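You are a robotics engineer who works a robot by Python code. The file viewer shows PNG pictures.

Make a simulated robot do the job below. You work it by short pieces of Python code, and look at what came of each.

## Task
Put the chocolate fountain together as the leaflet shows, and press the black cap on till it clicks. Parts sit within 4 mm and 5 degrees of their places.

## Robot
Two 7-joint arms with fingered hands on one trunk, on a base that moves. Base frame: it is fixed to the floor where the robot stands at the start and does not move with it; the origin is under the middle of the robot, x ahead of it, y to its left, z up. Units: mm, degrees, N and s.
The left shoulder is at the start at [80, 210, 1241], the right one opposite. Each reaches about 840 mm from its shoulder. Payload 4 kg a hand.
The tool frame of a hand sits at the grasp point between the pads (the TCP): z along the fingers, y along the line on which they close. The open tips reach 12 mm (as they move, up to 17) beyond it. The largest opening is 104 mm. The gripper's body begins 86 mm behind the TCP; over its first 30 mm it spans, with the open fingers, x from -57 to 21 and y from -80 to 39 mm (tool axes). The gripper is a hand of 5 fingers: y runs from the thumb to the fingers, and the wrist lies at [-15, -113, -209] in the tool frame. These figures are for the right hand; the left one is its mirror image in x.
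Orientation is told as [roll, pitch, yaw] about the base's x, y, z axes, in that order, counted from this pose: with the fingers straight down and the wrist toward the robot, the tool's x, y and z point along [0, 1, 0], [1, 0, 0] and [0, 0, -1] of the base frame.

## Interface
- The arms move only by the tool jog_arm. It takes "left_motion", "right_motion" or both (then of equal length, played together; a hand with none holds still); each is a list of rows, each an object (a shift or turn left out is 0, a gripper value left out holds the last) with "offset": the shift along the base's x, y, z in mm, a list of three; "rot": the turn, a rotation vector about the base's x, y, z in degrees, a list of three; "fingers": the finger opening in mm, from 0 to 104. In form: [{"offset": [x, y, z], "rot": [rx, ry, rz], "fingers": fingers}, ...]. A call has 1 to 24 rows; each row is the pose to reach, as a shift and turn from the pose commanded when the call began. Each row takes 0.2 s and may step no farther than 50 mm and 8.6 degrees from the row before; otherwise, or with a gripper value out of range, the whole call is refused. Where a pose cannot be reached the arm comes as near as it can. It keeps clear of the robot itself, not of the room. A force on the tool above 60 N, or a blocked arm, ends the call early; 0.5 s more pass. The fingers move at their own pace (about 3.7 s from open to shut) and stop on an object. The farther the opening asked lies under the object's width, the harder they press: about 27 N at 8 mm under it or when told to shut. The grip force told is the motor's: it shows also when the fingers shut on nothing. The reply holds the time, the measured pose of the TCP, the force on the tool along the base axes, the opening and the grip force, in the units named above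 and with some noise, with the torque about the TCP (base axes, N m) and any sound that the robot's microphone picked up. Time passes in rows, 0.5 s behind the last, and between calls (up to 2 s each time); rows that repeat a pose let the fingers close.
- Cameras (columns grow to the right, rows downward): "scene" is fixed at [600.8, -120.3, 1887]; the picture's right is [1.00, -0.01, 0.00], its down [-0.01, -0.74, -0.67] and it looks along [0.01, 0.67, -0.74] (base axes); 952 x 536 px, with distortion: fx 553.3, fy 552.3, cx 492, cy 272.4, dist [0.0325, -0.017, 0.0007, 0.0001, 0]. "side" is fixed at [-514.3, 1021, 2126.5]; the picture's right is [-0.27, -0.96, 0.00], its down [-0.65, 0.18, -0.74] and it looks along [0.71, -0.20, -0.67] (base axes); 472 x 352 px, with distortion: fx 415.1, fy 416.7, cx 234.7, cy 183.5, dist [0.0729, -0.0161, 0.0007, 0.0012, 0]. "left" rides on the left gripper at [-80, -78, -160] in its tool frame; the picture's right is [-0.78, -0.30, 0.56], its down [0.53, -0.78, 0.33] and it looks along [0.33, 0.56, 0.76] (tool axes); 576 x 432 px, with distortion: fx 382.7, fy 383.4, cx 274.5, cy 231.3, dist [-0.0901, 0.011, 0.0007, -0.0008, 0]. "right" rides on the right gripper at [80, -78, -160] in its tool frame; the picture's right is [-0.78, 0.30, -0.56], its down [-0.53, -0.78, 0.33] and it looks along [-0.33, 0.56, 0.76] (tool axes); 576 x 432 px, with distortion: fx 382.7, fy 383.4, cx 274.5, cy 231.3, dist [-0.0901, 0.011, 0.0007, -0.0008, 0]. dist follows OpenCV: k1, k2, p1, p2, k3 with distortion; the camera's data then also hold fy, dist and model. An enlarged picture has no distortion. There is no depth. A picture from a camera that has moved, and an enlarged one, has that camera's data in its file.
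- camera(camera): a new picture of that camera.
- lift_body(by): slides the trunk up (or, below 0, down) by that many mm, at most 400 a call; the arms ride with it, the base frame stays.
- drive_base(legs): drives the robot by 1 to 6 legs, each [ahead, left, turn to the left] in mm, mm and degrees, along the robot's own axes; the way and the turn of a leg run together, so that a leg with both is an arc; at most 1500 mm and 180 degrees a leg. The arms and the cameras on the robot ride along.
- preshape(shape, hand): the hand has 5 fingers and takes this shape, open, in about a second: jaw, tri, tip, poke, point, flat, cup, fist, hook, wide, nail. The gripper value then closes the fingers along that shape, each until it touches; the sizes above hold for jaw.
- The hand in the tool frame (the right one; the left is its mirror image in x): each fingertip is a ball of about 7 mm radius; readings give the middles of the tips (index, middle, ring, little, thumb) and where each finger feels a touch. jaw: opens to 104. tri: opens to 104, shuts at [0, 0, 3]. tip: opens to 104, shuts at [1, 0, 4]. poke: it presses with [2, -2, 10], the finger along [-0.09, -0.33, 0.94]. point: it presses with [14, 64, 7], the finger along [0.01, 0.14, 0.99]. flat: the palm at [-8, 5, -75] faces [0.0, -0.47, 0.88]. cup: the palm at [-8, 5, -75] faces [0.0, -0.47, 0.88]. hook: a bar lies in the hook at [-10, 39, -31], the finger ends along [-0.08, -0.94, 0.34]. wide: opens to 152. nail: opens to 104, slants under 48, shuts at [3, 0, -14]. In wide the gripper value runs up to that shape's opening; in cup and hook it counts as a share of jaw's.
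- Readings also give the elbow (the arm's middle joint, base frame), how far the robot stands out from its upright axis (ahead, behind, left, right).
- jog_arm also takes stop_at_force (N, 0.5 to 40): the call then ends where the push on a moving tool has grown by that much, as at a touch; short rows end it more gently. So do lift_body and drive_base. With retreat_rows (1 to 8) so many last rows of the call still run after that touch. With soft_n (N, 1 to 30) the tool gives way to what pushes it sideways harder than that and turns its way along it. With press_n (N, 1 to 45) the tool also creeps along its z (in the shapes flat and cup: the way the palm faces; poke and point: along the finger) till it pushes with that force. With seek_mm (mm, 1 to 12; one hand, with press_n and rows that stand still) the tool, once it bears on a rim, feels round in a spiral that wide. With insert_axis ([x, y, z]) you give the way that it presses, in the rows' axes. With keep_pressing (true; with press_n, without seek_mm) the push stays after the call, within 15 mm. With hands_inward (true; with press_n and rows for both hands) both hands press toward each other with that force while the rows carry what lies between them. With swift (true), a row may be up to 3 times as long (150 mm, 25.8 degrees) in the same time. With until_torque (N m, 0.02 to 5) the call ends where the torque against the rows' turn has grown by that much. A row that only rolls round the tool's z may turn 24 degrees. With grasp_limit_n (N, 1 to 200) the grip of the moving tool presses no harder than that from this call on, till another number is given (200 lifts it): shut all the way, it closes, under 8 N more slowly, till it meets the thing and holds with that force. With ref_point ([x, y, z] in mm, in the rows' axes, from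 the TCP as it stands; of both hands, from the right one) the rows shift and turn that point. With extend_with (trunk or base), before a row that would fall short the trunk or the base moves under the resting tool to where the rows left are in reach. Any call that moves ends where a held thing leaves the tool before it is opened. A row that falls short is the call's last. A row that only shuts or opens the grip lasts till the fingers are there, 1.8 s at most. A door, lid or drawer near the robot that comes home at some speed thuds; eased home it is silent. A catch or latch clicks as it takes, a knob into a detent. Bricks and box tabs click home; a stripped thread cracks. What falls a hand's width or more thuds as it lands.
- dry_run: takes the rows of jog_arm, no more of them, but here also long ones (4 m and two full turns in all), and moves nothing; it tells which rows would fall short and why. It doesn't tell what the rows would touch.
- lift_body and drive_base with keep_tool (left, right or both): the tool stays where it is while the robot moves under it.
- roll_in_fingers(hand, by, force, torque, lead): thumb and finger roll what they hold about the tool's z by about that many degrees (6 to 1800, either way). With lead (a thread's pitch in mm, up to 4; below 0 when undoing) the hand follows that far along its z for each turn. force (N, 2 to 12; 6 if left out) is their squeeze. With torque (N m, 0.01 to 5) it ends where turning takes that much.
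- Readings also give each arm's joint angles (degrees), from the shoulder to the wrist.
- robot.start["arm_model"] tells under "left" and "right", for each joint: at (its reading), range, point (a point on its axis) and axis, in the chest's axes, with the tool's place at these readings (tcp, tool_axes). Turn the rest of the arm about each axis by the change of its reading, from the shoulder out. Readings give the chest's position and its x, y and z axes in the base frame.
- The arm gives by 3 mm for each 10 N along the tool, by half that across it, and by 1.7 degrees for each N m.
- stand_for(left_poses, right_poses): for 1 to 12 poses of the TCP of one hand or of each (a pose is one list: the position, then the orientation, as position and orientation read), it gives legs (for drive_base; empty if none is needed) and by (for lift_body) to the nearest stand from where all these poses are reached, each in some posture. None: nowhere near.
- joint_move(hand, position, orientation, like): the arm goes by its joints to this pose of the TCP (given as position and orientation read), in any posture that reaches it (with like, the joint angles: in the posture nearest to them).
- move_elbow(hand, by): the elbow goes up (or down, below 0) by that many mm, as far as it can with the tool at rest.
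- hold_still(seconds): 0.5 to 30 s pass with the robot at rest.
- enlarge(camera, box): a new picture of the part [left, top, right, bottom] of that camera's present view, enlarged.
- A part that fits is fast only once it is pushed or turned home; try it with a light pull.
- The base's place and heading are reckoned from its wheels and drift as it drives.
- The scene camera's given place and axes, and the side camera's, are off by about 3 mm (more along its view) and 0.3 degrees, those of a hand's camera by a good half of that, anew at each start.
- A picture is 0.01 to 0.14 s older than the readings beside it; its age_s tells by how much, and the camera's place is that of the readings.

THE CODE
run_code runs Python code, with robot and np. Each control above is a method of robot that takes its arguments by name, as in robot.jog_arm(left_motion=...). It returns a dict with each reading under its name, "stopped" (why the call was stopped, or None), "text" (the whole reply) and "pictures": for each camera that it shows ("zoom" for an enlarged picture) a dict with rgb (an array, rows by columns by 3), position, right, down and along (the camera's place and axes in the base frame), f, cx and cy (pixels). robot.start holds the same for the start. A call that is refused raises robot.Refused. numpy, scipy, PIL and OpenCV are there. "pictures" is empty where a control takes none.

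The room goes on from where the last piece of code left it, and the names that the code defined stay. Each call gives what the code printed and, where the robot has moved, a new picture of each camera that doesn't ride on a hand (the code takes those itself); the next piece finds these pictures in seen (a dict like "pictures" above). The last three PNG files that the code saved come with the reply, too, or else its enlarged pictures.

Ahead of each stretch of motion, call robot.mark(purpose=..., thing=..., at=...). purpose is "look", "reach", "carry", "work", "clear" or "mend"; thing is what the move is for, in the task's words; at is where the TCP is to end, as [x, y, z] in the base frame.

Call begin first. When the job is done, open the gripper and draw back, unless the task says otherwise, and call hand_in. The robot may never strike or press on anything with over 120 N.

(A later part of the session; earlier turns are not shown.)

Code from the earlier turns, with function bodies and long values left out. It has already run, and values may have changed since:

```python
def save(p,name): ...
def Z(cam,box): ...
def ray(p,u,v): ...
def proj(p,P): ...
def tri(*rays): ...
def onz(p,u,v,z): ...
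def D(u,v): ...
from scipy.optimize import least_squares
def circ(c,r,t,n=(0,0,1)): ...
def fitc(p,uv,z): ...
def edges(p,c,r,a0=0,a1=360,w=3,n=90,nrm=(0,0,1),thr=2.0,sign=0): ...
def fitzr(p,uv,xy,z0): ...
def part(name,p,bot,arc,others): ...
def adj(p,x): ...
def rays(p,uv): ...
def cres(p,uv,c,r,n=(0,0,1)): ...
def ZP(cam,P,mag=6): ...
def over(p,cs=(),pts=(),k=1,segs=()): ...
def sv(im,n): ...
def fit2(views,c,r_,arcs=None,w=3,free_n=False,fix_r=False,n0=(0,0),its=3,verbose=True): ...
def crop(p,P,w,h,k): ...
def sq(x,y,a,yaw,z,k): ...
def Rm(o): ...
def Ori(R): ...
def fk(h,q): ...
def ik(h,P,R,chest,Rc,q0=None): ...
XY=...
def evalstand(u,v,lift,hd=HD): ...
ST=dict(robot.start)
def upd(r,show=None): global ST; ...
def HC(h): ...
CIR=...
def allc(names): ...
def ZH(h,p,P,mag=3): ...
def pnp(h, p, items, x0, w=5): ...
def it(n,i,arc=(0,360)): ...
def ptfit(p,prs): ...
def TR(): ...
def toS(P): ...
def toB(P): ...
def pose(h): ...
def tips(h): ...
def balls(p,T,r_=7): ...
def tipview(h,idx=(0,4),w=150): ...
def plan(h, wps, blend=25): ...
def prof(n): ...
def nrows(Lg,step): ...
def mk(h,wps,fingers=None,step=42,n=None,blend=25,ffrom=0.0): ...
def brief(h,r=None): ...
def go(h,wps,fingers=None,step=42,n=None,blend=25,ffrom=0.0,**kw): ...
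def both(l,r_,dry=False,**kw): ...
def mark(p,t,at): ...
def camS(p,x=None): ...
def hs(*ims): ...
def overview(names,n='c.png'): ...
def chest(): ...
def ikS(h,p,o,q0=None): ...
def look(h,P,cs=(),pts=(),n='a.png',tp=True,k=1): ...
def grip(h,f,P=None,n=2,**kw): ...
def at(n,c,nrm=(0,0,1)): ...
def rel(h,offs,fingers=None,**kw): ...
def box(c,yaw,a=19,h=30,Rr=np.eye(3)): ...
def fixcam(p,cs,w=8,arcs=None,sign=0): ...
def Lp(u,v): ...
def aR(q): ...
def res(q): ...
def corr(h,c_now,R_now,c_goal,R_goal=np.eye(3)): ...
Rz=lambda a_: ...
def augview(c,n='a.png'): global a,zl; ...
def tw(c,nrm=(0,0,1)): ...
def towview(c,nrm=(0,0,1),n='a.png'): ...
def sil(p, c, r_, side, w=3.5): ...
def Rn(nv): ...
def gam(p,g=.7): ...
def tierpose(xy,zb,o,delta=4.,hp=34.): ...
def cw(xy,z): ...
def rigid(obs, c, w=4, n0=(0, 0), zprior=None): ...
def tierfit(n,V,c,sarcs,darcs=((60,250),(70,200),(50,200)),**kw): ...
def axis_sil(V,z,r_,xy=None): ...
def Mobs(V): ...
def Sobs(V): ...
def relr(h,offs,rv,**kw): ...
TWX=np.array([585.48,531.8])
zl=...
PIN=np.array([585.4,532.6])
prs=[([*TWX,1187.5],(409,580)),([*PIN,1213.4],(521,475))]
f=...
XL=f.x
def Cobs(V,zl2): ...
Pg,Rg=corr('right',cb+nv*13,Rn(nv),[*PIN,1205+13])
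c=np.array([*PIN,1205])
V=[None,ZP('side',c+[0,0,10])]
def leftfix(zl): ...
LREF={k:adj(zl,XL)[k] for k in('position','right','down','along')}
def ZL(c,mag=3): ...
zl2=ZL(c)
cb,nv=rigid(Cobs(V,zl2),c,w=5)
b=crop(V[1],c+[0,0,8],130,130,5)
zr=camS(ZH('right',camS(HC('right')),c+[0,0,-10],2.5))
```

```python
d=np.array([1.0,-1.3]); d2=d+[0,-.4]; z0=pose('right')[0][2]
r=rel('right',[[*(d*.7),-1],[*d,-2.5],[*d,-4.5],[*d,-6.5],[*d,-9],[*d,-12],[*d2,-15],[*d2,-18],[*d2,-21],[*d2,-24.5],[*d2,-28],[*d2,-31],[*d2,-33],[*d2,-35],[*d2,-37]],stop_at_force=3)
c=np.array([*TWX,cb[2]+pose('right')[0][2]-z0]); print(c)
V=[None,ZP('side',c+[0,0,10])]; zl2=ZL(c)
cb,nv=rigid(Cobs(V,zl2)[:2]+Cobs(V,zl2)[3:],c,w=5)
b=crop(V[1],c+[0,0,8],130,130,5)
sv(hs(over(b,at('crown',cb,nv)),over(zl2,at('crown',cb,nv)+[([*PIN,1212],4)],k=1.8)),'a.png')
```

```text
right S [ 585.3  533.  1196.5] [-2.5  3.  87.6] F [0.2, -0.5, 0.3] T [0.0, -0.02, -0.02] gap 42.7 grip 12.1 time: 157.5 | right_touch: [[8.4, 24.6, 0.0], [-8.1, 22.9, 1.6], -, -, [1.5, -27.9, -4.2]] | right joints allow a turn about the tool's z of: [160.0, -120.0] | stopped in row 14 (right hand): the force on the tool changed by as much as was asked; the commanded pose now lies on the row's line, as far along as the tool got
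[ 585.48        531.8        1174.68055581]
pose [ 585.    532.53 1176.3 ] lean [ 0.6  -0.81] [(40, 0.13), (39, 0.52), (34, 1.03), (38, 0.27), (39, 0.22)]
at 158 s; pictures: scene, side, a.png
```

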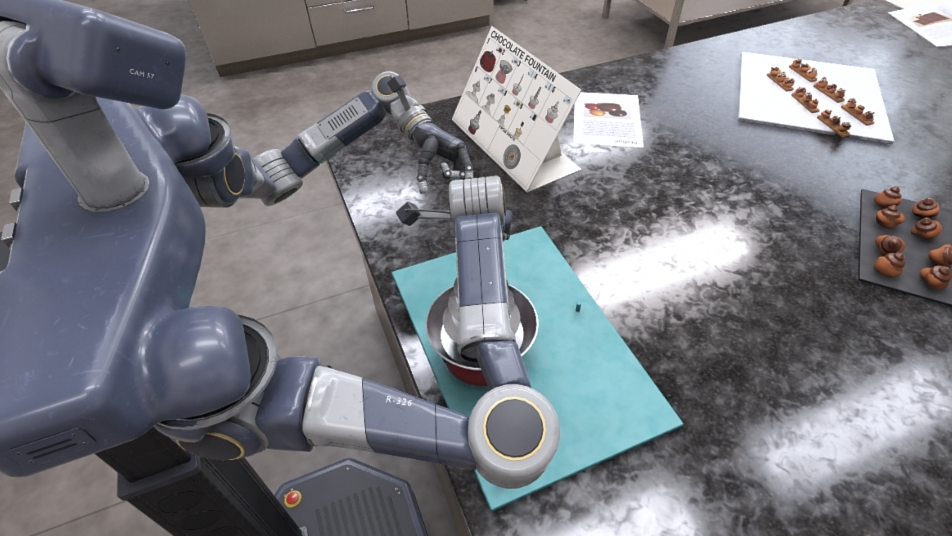

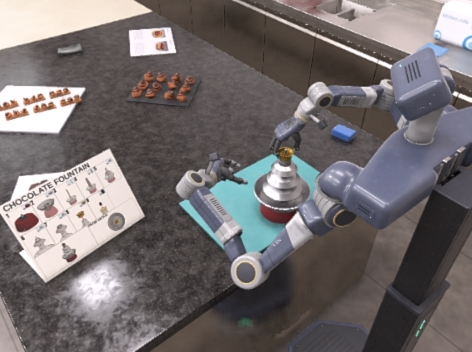

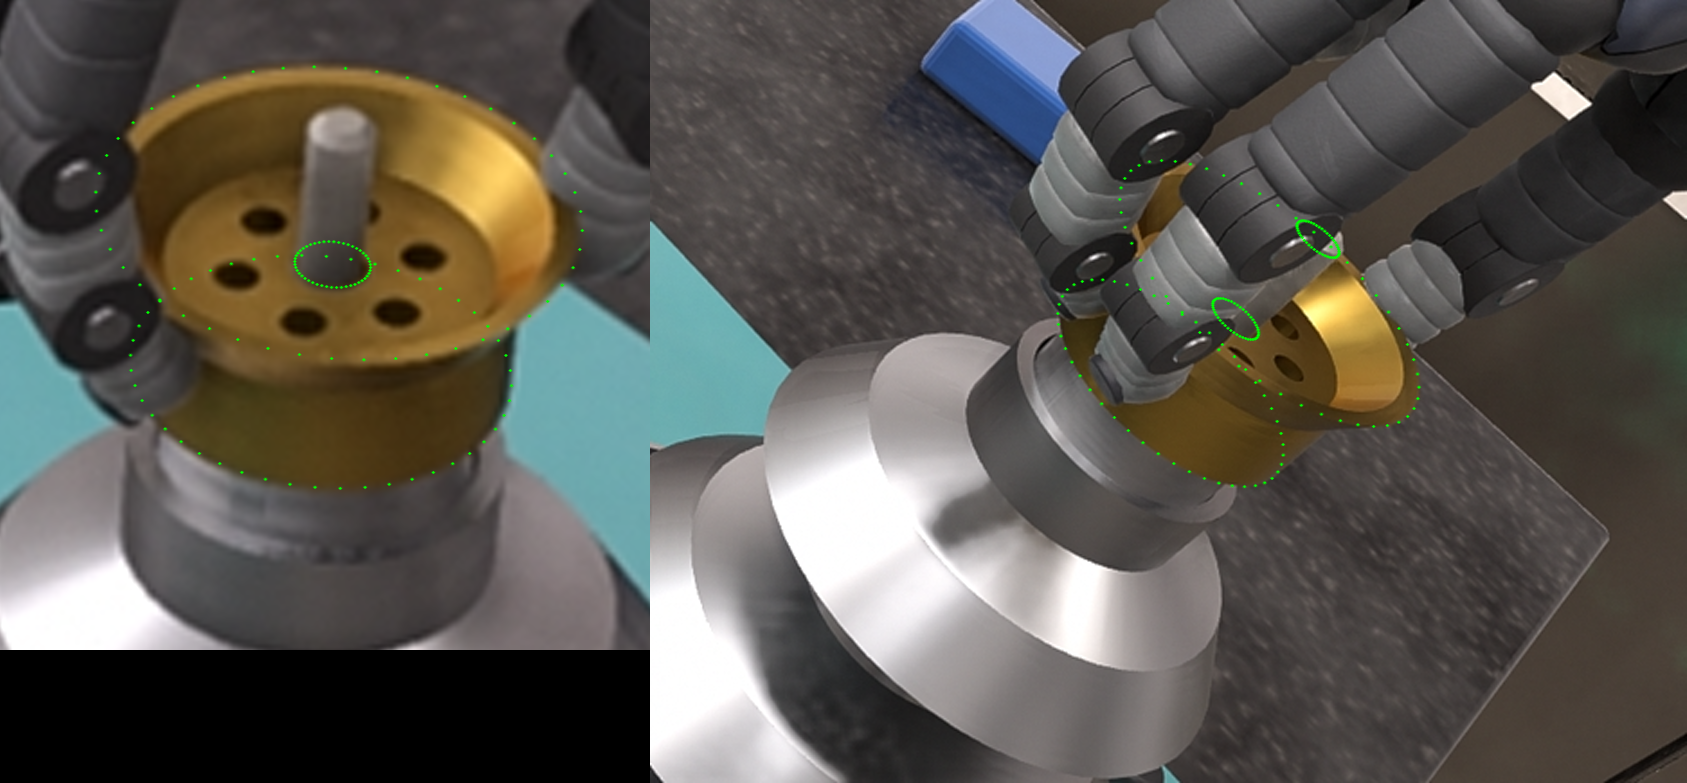

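```python
mark('clear','crown',[*TWX,1255])
r=rel('right',[[0,0,0]],fingers=72,grasp_limit_n=200)
P,_=pose('right'); OK_=[0,0,30]
wp=[([P[0],P[1],1268],None),([618,320,1200],[0,0,42]),([*XY['cap'],1030],OK_),([*XY['cap'],955],OK_)]
rows=mk('right',wp,fingers=38,step=40,blend=[24,70,40],ffrom=.3); t=robot.dry_run(right_motion=rows)['text']; print(len(rows),t)
if t.startswith('every'):
    mark('reach','black cap',[*XY['cap'],923])
    r=upd(robot.jog_arm(right_motion=rows)); brief('right',r); print(ST['right_elbow'],ST['right_joint angles'],ST['right_fingertips'])
    CIR['cap']=[(0,9.5),(20,9.5)]
    V=look('right',[*XY['cap'],925],allc(['cap']),k=1.3)
    c=np.array([*TWX,1175.5]); Vt=[ZP('scene',c+[0,0,15]),ZP('side',c+[0,0,15])]
    cC,nC=rigid([(p,h,r_,a_) for p,arc in zip(Vt,[(215,325),(100,215)]) for h,r_,a_ in[(24.1,29.1,(0,360)),(0,23.03,arc)]],c)
    top=[*PIN,1213.4]
    sv(hs(over(crop(Vt[0],c+[0,0,20],260,260,3),at('crown',cC,nC),[top]),over(crop(Vt[1],c+[0,0,20],130,130,6),at('crown',cC,nC),[top])),'b.png')
```

```text
right S [ 585.3  532.9 1196.7] [-2.5  3.  87.6] F [0.1, 0.3, 0.6] T [-0.01, -0.01, -0.01] gap 70.8 grip 0.1 time: 159.2 | left_mean force: [-0.14, 0.06, 0.14] | right_mean force: [0.09, 0.15, -0.2] | right joints allow a turn about the tool's z of: [160.0, -120.0]
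17 every row is in reach
right fingertips at the last pose, as now bent (base frame): [[649.0, 283.0, 955.0], [658.0, 268.0, 955.0], [623.0, 229.0, 1015.0], [628.0, 219.0, 1021.0], [578.0, 233.0, 956.0]]
right S [622.9 263.5 955.5] [ 0.   0.3 30.3] F [1.3, 0.2, 0.6] T [-0.02, -0.02, -0.02] gap 37.4 grip 0.0 time: 163.6 | right joints allow a turn about the tool's z of: [100.0, -40.0]
[384.0, -81.3, 1206.4] [94.2, 56.2, -123.4, 115.8, 22.4, -49.4, 38.8] [[8.2, 25.9, 3.5], [-9.0, 25.9, 4.1], [-24.5, -7.5, -54.2], [-36.3, -8.4, -61.8], [0.3, -27.6, 3.3]]
pose [ 585.09  531.95 1175.67] lean [-0.06 -0.12] [(39, 0.14), (40, 0.11), (40, 0.43), (40, 0.22)]
at 164 s; pictures: scene, side, a.png, b.png
```

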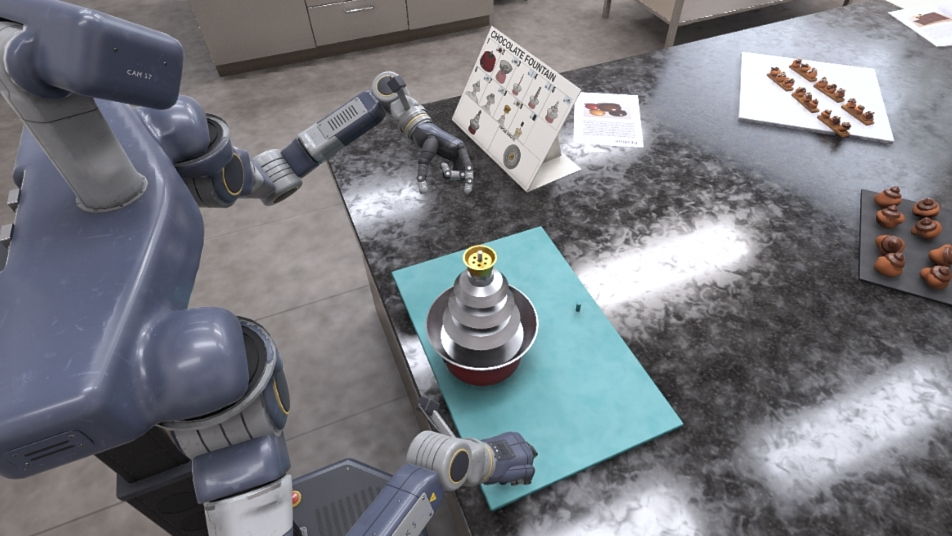

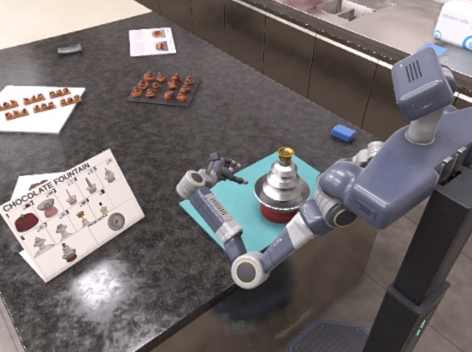

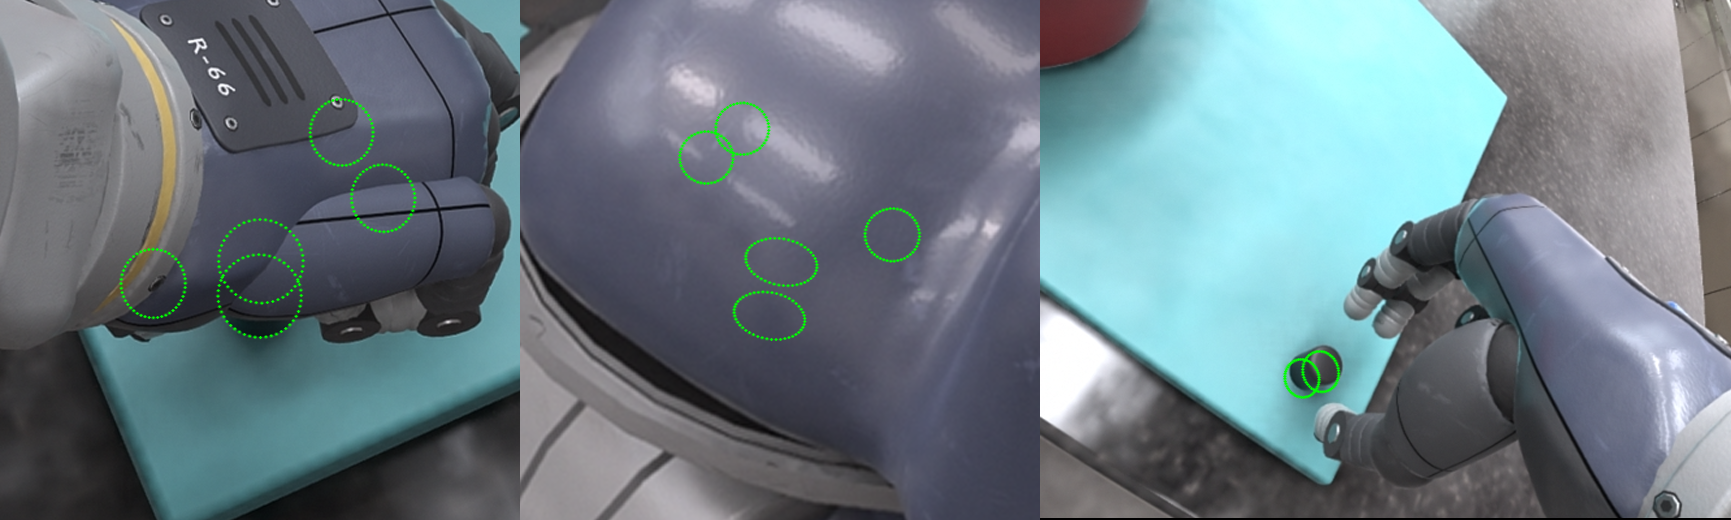

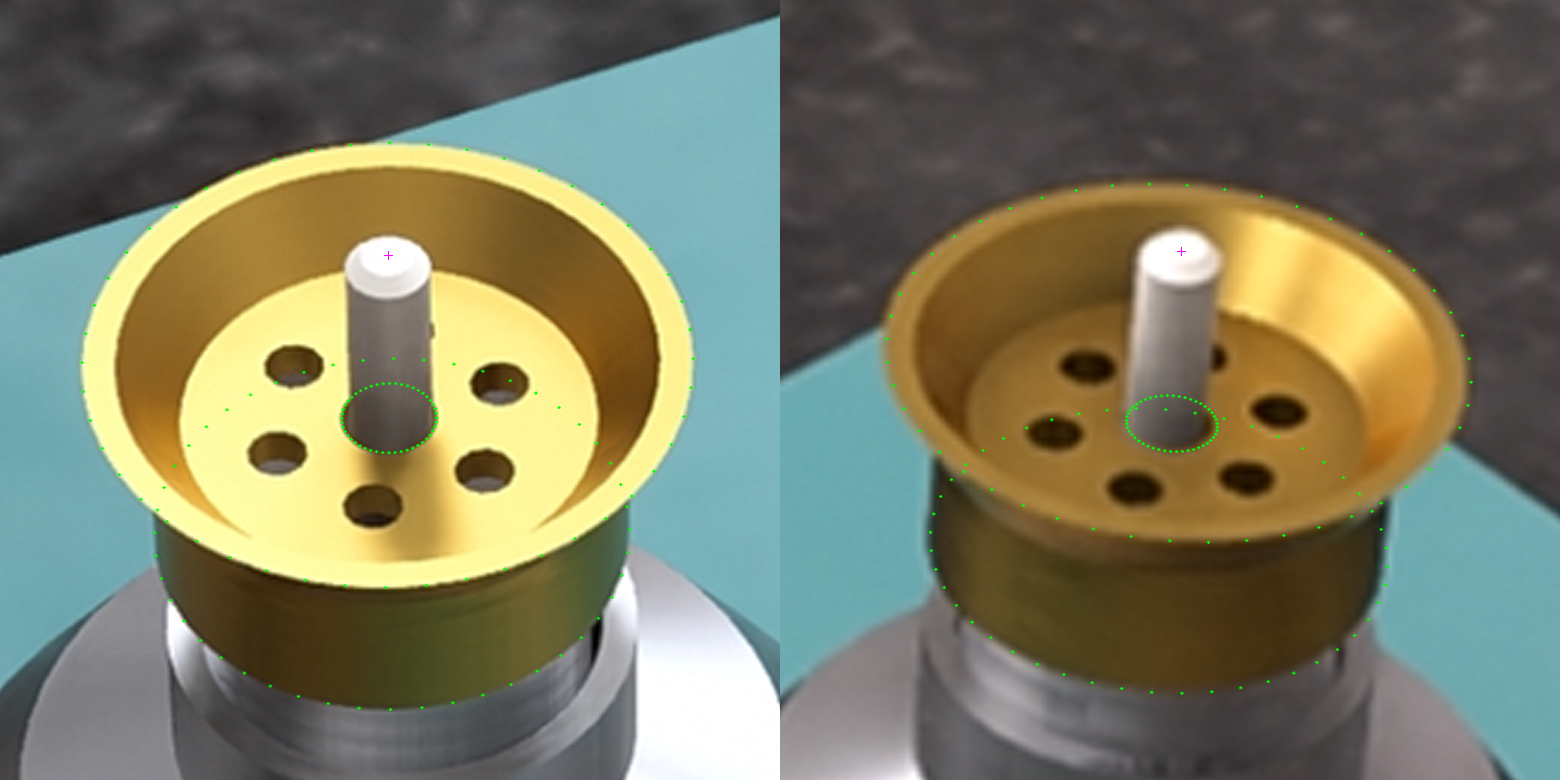

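```python
PIN=np.array([585.4,532.35])
zr=camS(ZH('right',V[2],[*XY['cap'],915],6)); q=XY['cap']+[1.5,0]
for w in (14,4):
    E=edges(zr,[*q,905],9.5,90,240,w=w,thr=6); q=least_squares(lambda q:cres(zr,E,[*q,905],9.5),q,loss='cauchy',f_scale=.6); e=np.median(abs(q.fun)); q=q.x
P,R=pose('right'); print(q,e,'tool',R.T@(np.r_[q,905]-P))
sv(over(gam(zr,.6),[([*q,905],9.5),([*q,925],9.5),([*q,927],7.5)],k=2),'a.png')
```

```text
[627.01309556 266.57274445] 0.16766363417759111 tool [ 0.58736746  5.36526311 50.47259954]
at 164 s; pictures: a.png
```

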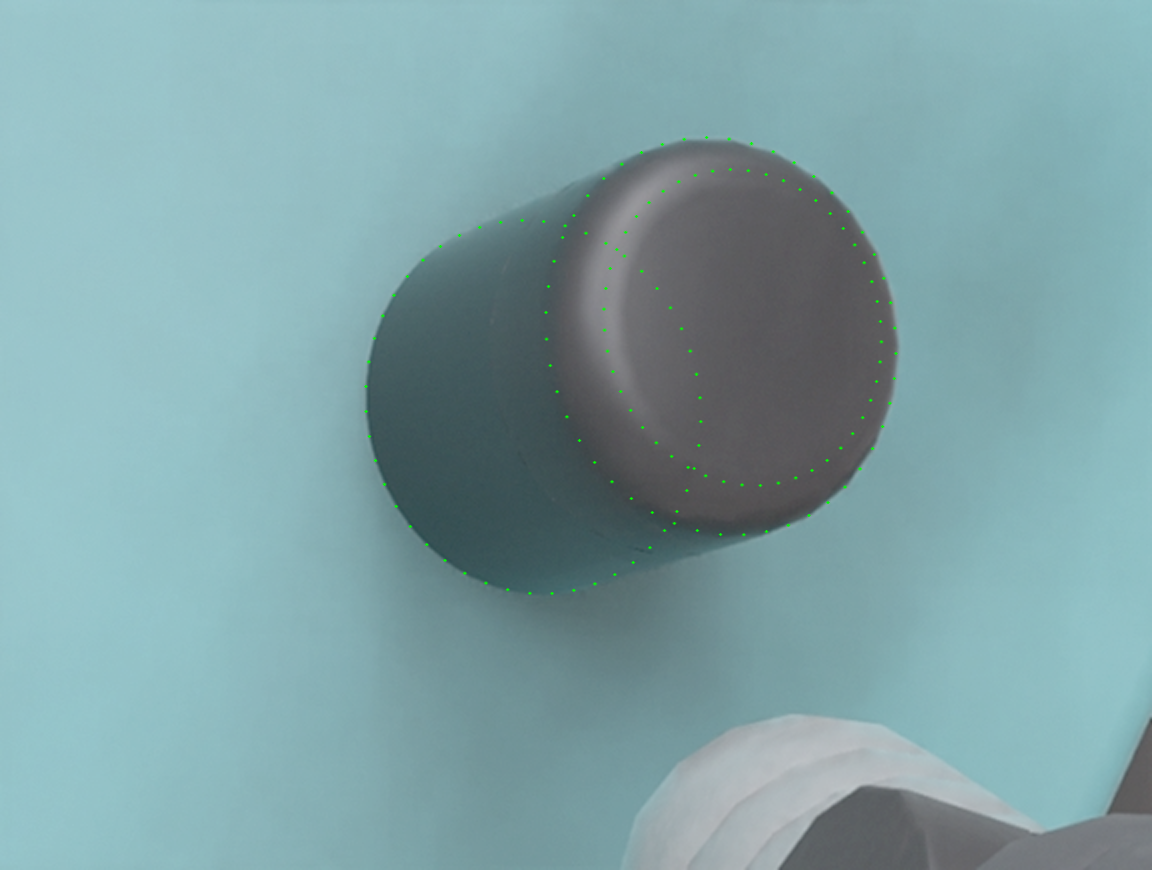

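```python
d=np.array([1.6,2.9])
r=rel('right',[[*(d*.3),-4],[*(d*.7),-9],[*d,-14],[*d,-19],[*d,-24],[*d,-28],[*d,-31],[*d,-32.4]],fingers=32,stop_at_force=3)
def capcam(n):
    P,R=pose('right'); zr=camS(ZH('right',camS(HC('right')),P+R@[0,0,6],4)); c_=P+R@[-1.2,1.8,P[2]-905]
    sv(over(gam(zr,.6),[(c_,9.5),(c_+[0,0,20],9.5)],k=1.5),n); return zr
capcam('a.png')
if r['stopped'] is None:
    r=grip('right',0,n=2,grasp_limit_n=16); capcam('b.png')
```

```text
right S [625.2 266.7 922.5] [-0.1  0.3 30.4] F [0.3, 0.7, -0.1] T [0.0, -0.01, -0.02] gap 31.1 grip 0.0 time: 165.5 | right joints allow a turn about the tool's z of: [100.0, -40.0]
right S [625.1 266.9 922.7] [ 0.   0.3 30.3] F [-0.1, 0.1, 0.8] T [0.02, -0.04, 0.01] gap 8.5 grip 11.8 time: 167.4 | left_mean force: [-0.18, 0.13, 0.0] | right_mean force: [-0.2, 0.03, 0.25] | right_touch: [[5.1, 6.7, 3.7], [-5.6, 5.4, 3.6], -, -, [0.7, -9.6, 2.1]] | right joints allow a turn about the tool's z of: [100.0, -40.0]
[[9.2, 10.2, 4.1], [-8.6, 10.1, 4.4], [-24.1, -6.9, -60.2], [-36.3, -7.9, -66.4], [0.7, -15.3, 2.8]]
at 167 s; pictures: scene, side, a.png, b.png
```

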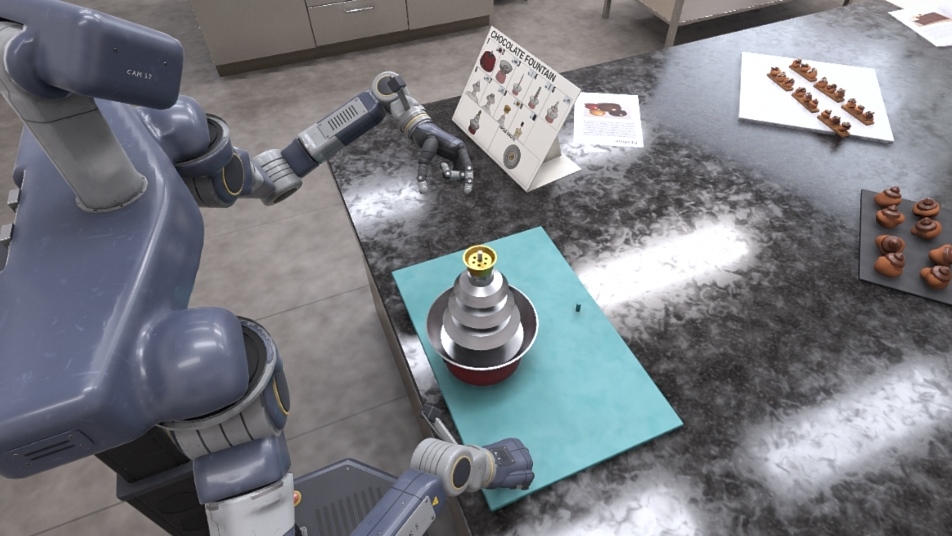

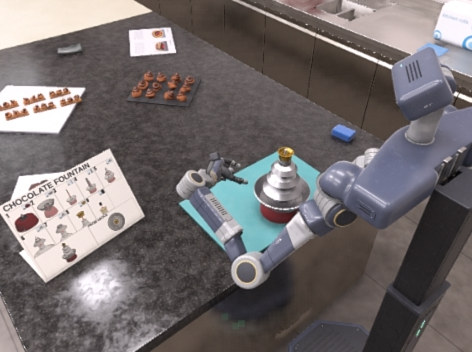

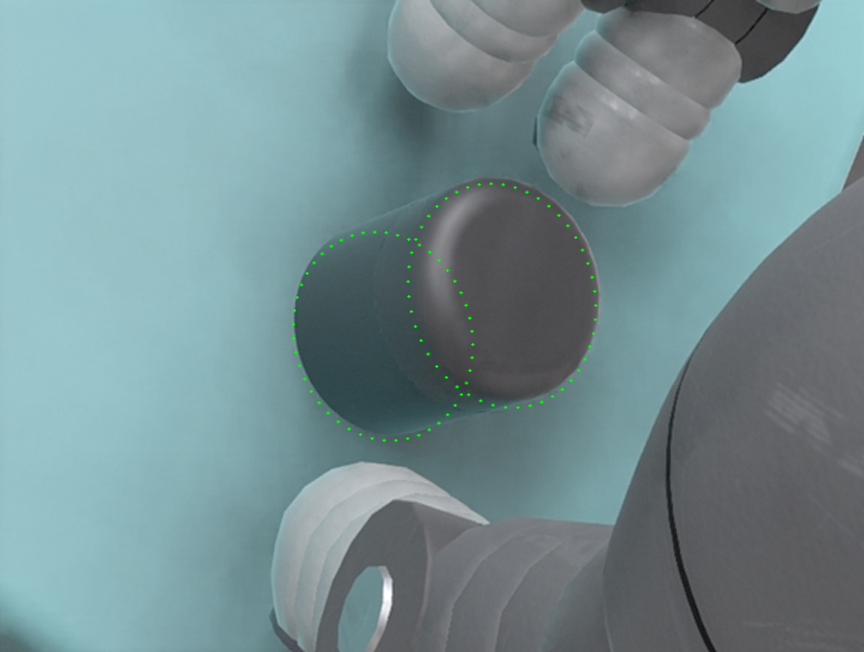

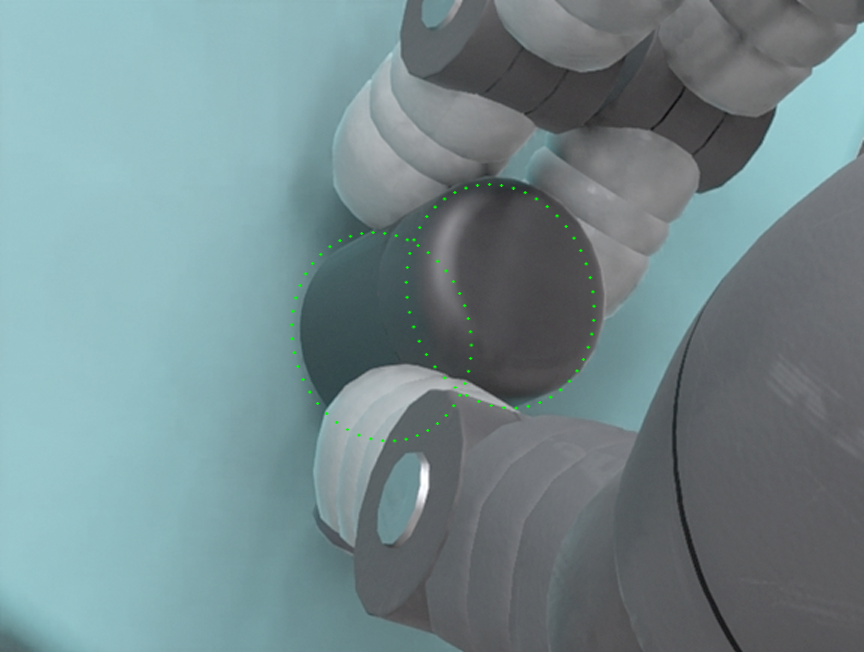

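```python
P,R=pose('right'); off=np.array([.5,.3,17.])
wp=[([P[0],P[1],1060],None),cw([606,390],1255),cw(PIN,1245),cw(PIN,1223)]
rows=mk('right',wp,step=36,blend=[50,70,14]); t=robot.dry_run(right_motion=rows)['text']; print(len(rows),t)
if t.startswith('every'):
    mark('carry','black cap onto the pin',cw(PIN,1196)[0])
    r=upd(robot.jog_arm(right_motion=rows+[rows[-1]])); brief('right',r); print(ST['right_elbow'],ST['right_joint angles'],ST['right_fingertips'])
    c=np.array([*PIN,1223])
    def capview(c,nv=(0,0,1),n='a.png',new=True):
        global Vc
        if new: Vc=[ZP('scene',c),ZP('side',c),ZL(c,5)]
        cs=at('cap',c,nv)+[([*PIN,1212],4),(cC+[0,0,24.1],29.1)]
        sv(hs(over(gam(crop(Vc[0],c+[0,0,3],200,240,2.7)),cs),over(gam(crop(Vc[1],c+[0,0,3],100,120,5.4)),cs),over(gam(Vc[2]),cs,k=1.5)),n)
    capview(c)
```

```text
18 every row is in reach
right fingertips at the last pose, as now bent (base frame): [[585.0, 536.0, 1240.0], [594.0, 520.0, 1240.0], [587.0, 499.0, 1305.0], [592.0, 488.0, 1311.0], [568.0, 516.0, 1241.0]]
right S [ 585.2  533.8 1239.6] [-0.1  0.3 30.4] F [0.5, 1.3, -0.7] T [0.01, -0.01, -0.01] gap 8.5 grip 15.8 time: 172.3 | right_touch: [[5.3, 6.8, 4.4], [-6.9, 6.4, 4.1], -, -, [0.3, -9.6, 2.3]] | right joints allow a turn about the tool's z of: [70.0, -160.0]
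[617.4, 187.5, 1385.5] [15.2, 96.0, -74.8, 102.9, 62.8, -96.1, 75.9] [[7.8, 9.3, 4.3], [-8.6, 10.1, 4.4], [-25.5, -4.9, -64.7], [-37.1, -5.5, -69.9], [-1.2, -13.7, 3.6]]
at 172 s; pictures: scene, side, a.png
```

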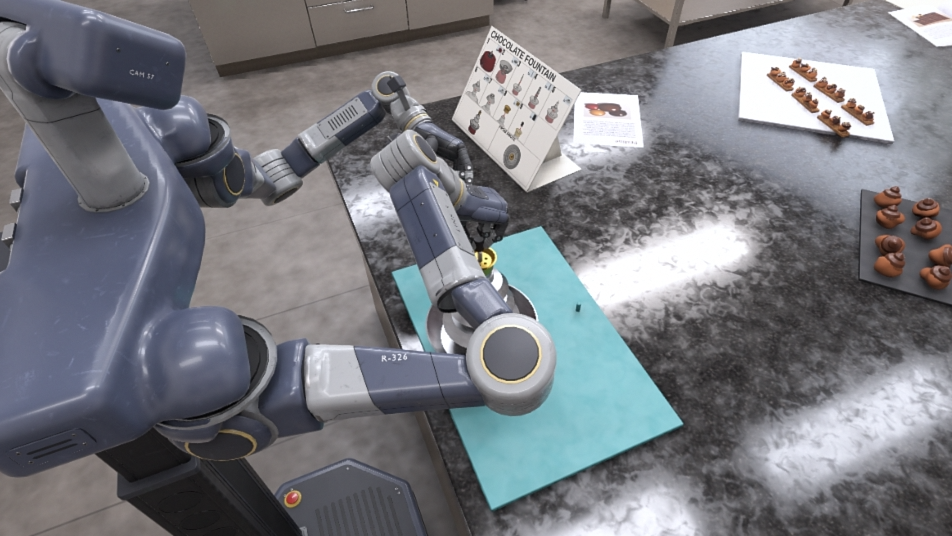

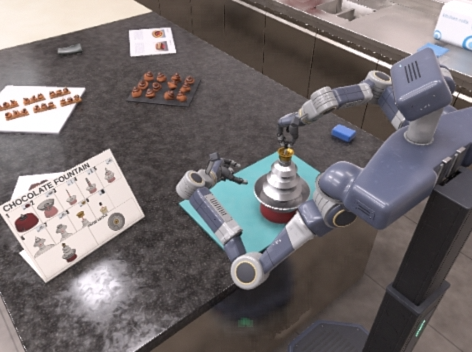

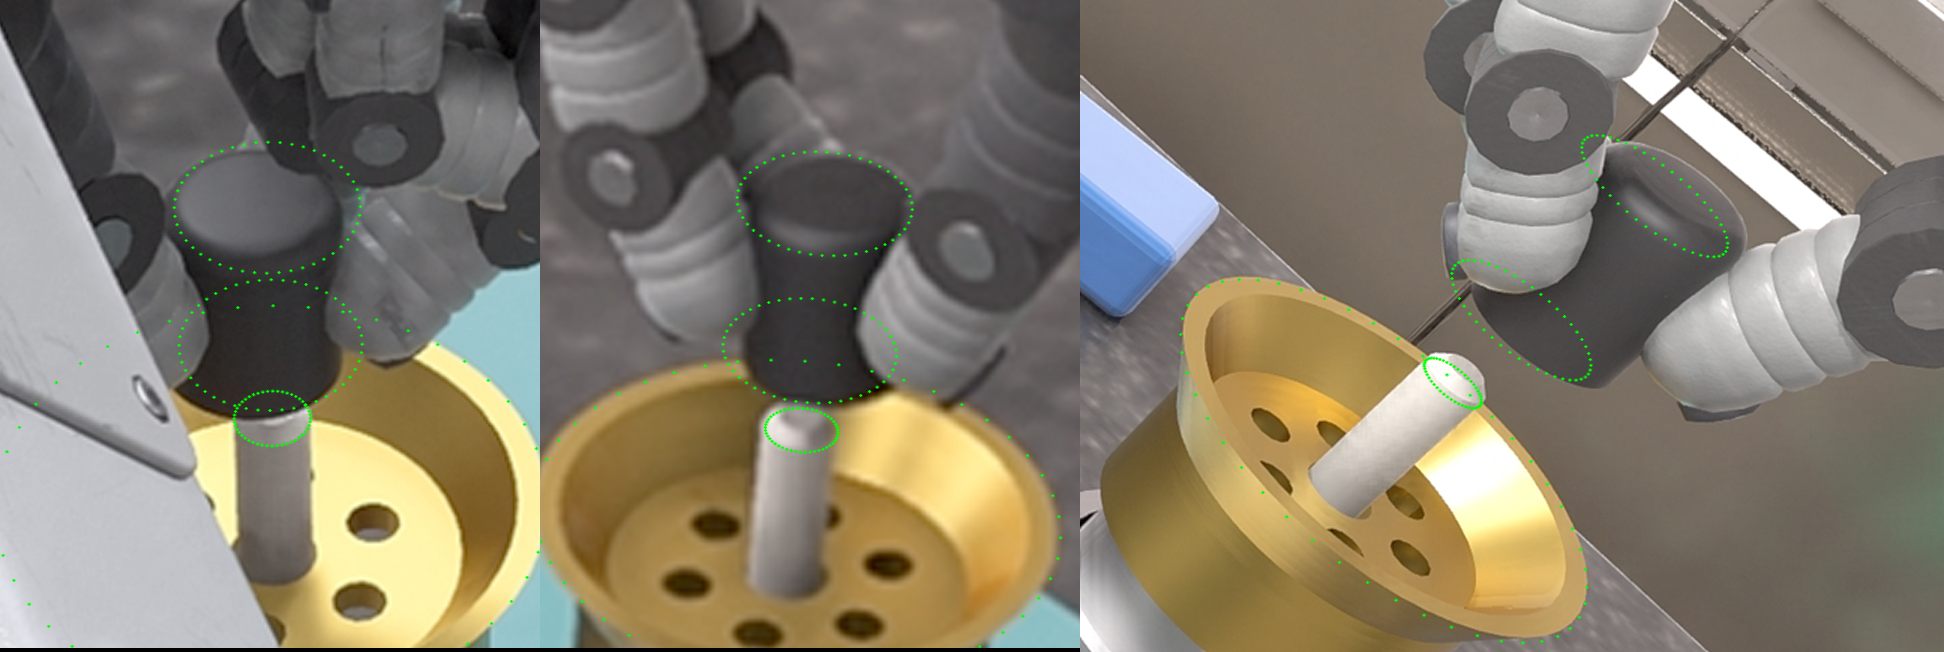

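```python
def capfit(c,w=7):
    return rigid([(Vc[0],0,9.5,(215,345)),(Vc[0],20,9.4,(100,165)),(Vc[1],0,9.5,(75,195)),(Vc[2],0,9.5,(45,200)),(Vc[2],20.3,9.4,(205,235)),(Vc[2],20.3,9.4,(345,370))],c,w=w)
cb,nv=capfit(c+[-2.2,-.5,0])
A=[];b=[]
for p in Vc:
    cc=np.array([*PIN,1203]); L_,R_=sil(p,cc,4,-1,1.6),sil(p,cc,4,1,1.6); print(L_,R_); A.append(R_[2][:2]); b.append((L_[0]+R_[0])/2)
print(PIN+np.linalg.lstsq(np.array(A),np.array(b),rcond=None)[0])
capview(cb,nv,new=False); robot.camera(camera='right'); capcam('b.png');
```

```text
pose [ 583.61  530.45 1223.39] lean [1.47 1.65] [(39, 0.3), (38, 0.25), (38, 0.64), (40, 0.09), (17, 2.29), (32, 0.2)]
(-4.0, 217.6, array([ 1.  ,  0.02, -0.  ])) (4.0, 160.2, array([ 1.  ,  0.02, -0.  ]))
(-4.45, 98.1, array([-0.41, -0.91,  0.  ])) (5.2, 27.0, array([-0.41, -0.91,  0.  ]))
(-4.15, 199.4, array([-0.89, -0.45,  0.  ])) (3.9, 76.1, array([-0.89, -0.45,  0.  ]))
[585.53108328 531.97266955]
at 172 s; pictures: a.png, b.png
```

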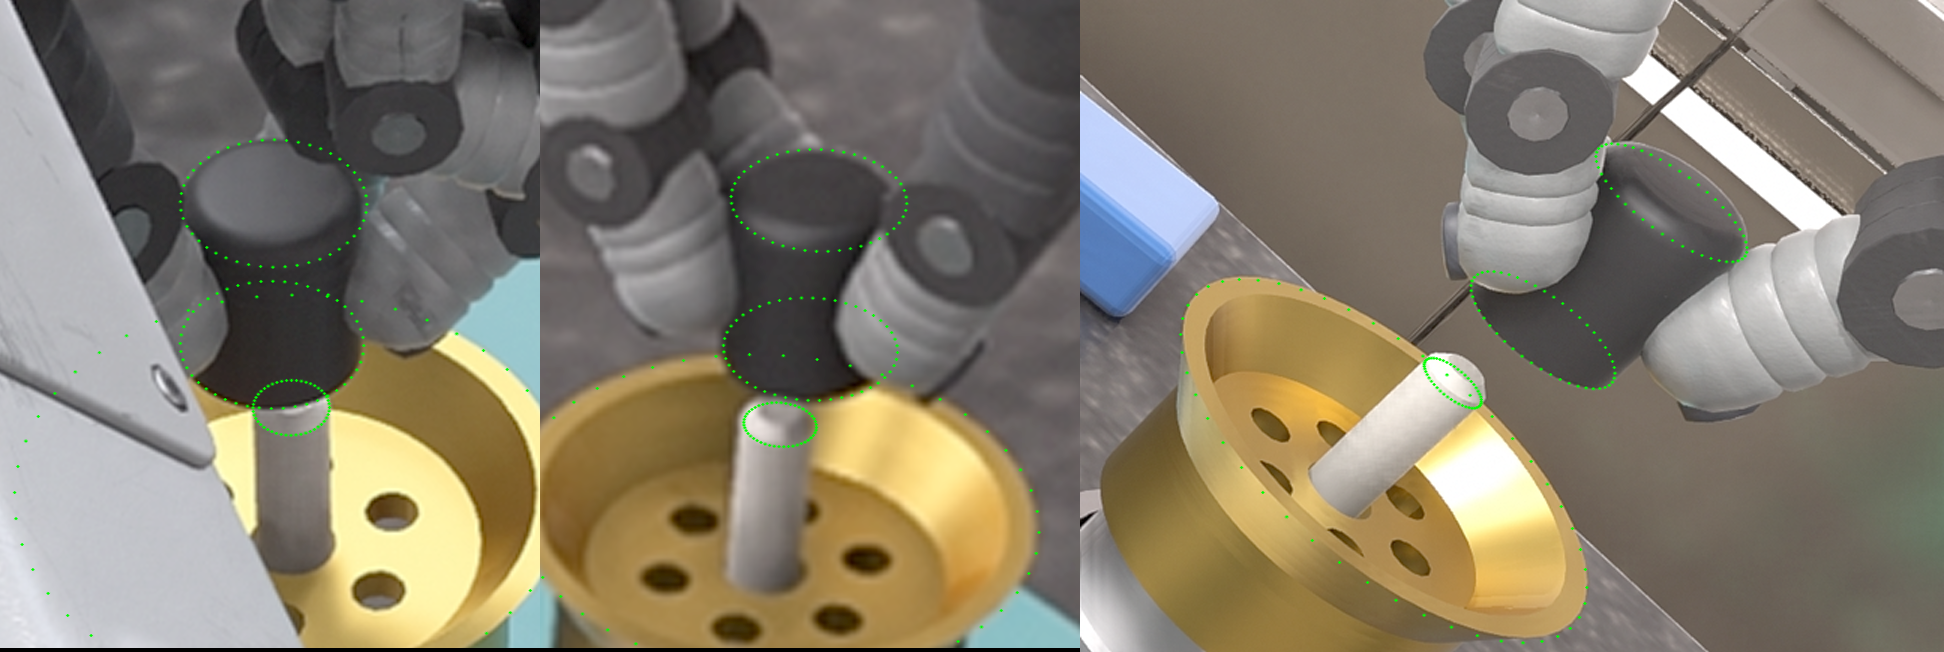

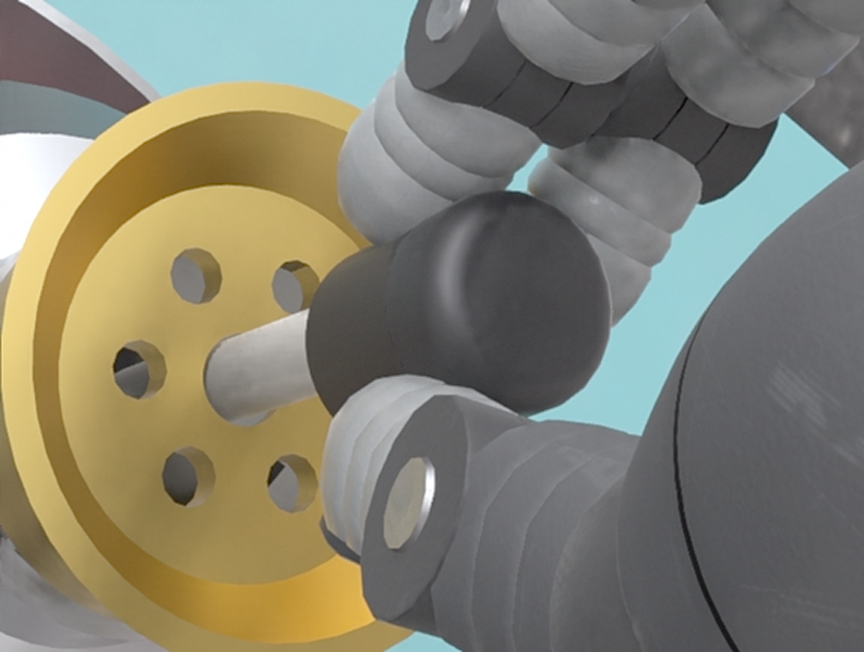

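```python
PIN=np.array([585.45,532.5])
nv2=np.array([nv[0]*.7,nv[1]*.7,1])
Pg,Rg=corr('right',cb,Rn(nv2),[*PIN,1215.8])
r=go('right',[(Pg,Rg)],n=4)
c=np.array([*PIN,1215.8]); capview(c); cb,nv=capfit(c,w=6); capview(cb,nv,new=False)
```

```text
right S [ 587.3  532.9 1231.7] [ 0.3 -1.3 30. ] F [-0.3, 0.1, 0.1] T [0.02, 0.01, 0.02] gap 8.5 grip 16.0 time: 173.5 | right_touch: [[5.1, 6.6, 4.6], [-6.0, 7.0, 4.4], -, -, [-0.3, -9.7, 2.6]] | right joints allow a turn about the tool's z of: [70.0, -170.0]
pose [ 587.57  529.77 1216.13] lean [-6.13 11.64] [(29, 0.32), (40, 0.45), (27, 0.76), (24, 0.87), (40, 0.17), (33, 0.29)]
at 174 s; pictures: scene, side, a.png
```

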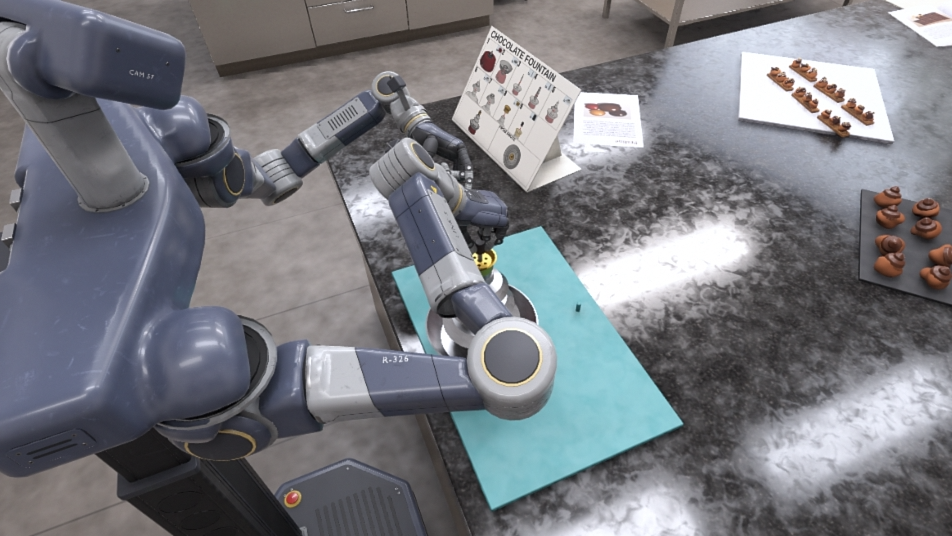

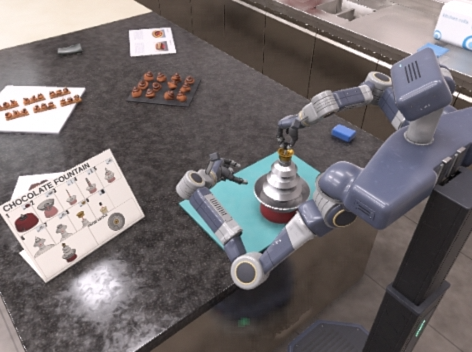

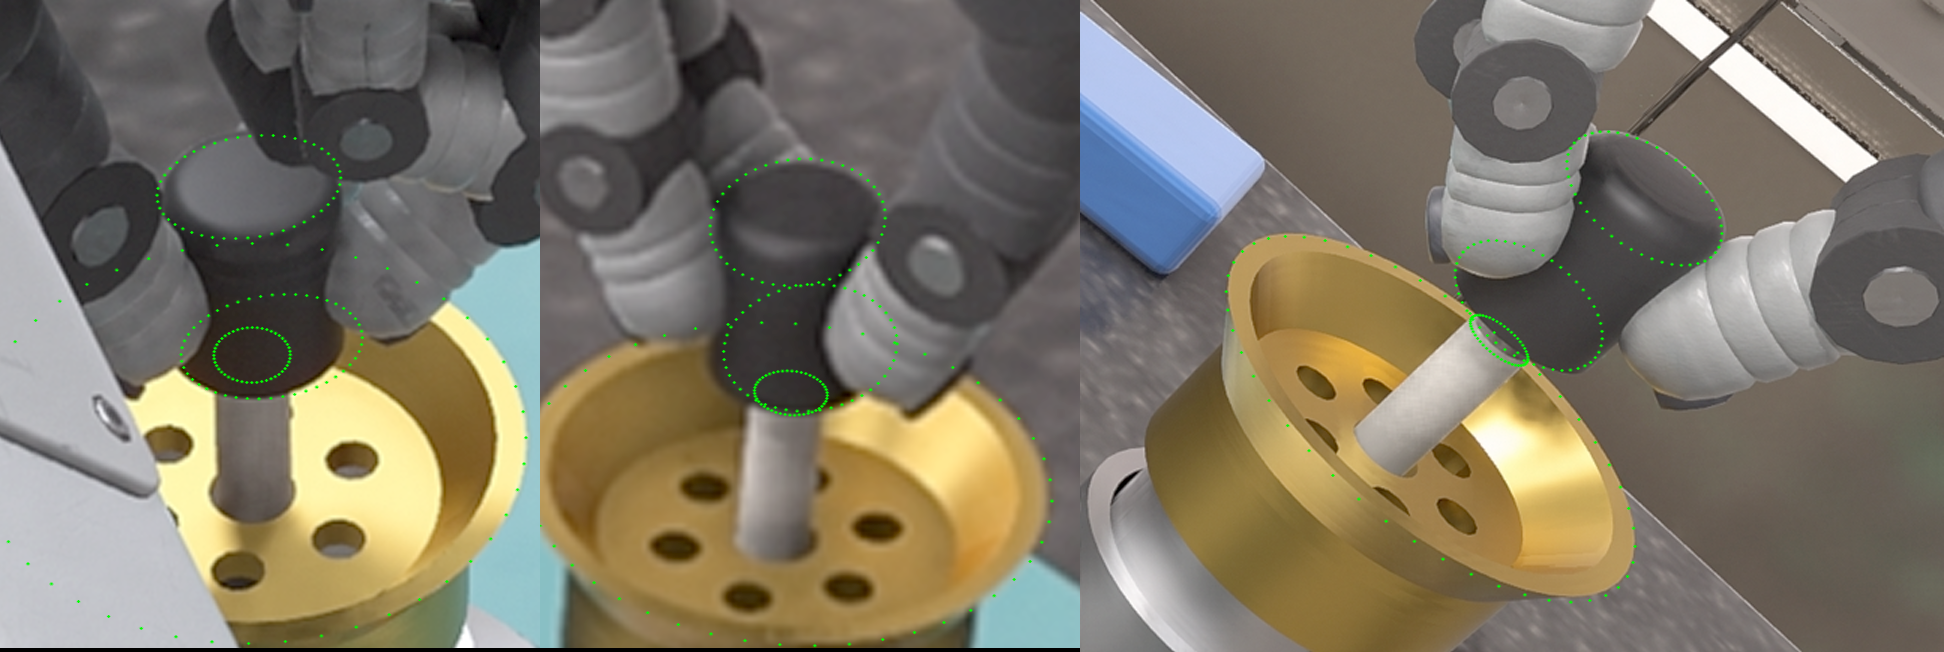

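```python
cb,nv=rigid([(Vc[0],0,9.5,(215,345)),(Vc[1],0,9.5,(75,195)),(Vc[2],0,9.5,(140,200)),(Vc[2],20.3,9.4,(345,370)),(Vc[0],20,9.4,(110,165))],np.array([585.3,531.6,1215.3]),w=6)
capview(cb,nv,new=False,n='b.png'); capview(c,new=False,n='c.png')
```

```text
pose [ 586.18  532.22 1216.02] lean [-0.5  -1.47] [(40, 0.58), (40, 0.58), (37, 0.21), (35, 0.55), (33, 0.19)]
at 174 s; pictures: b.png, c.png
```

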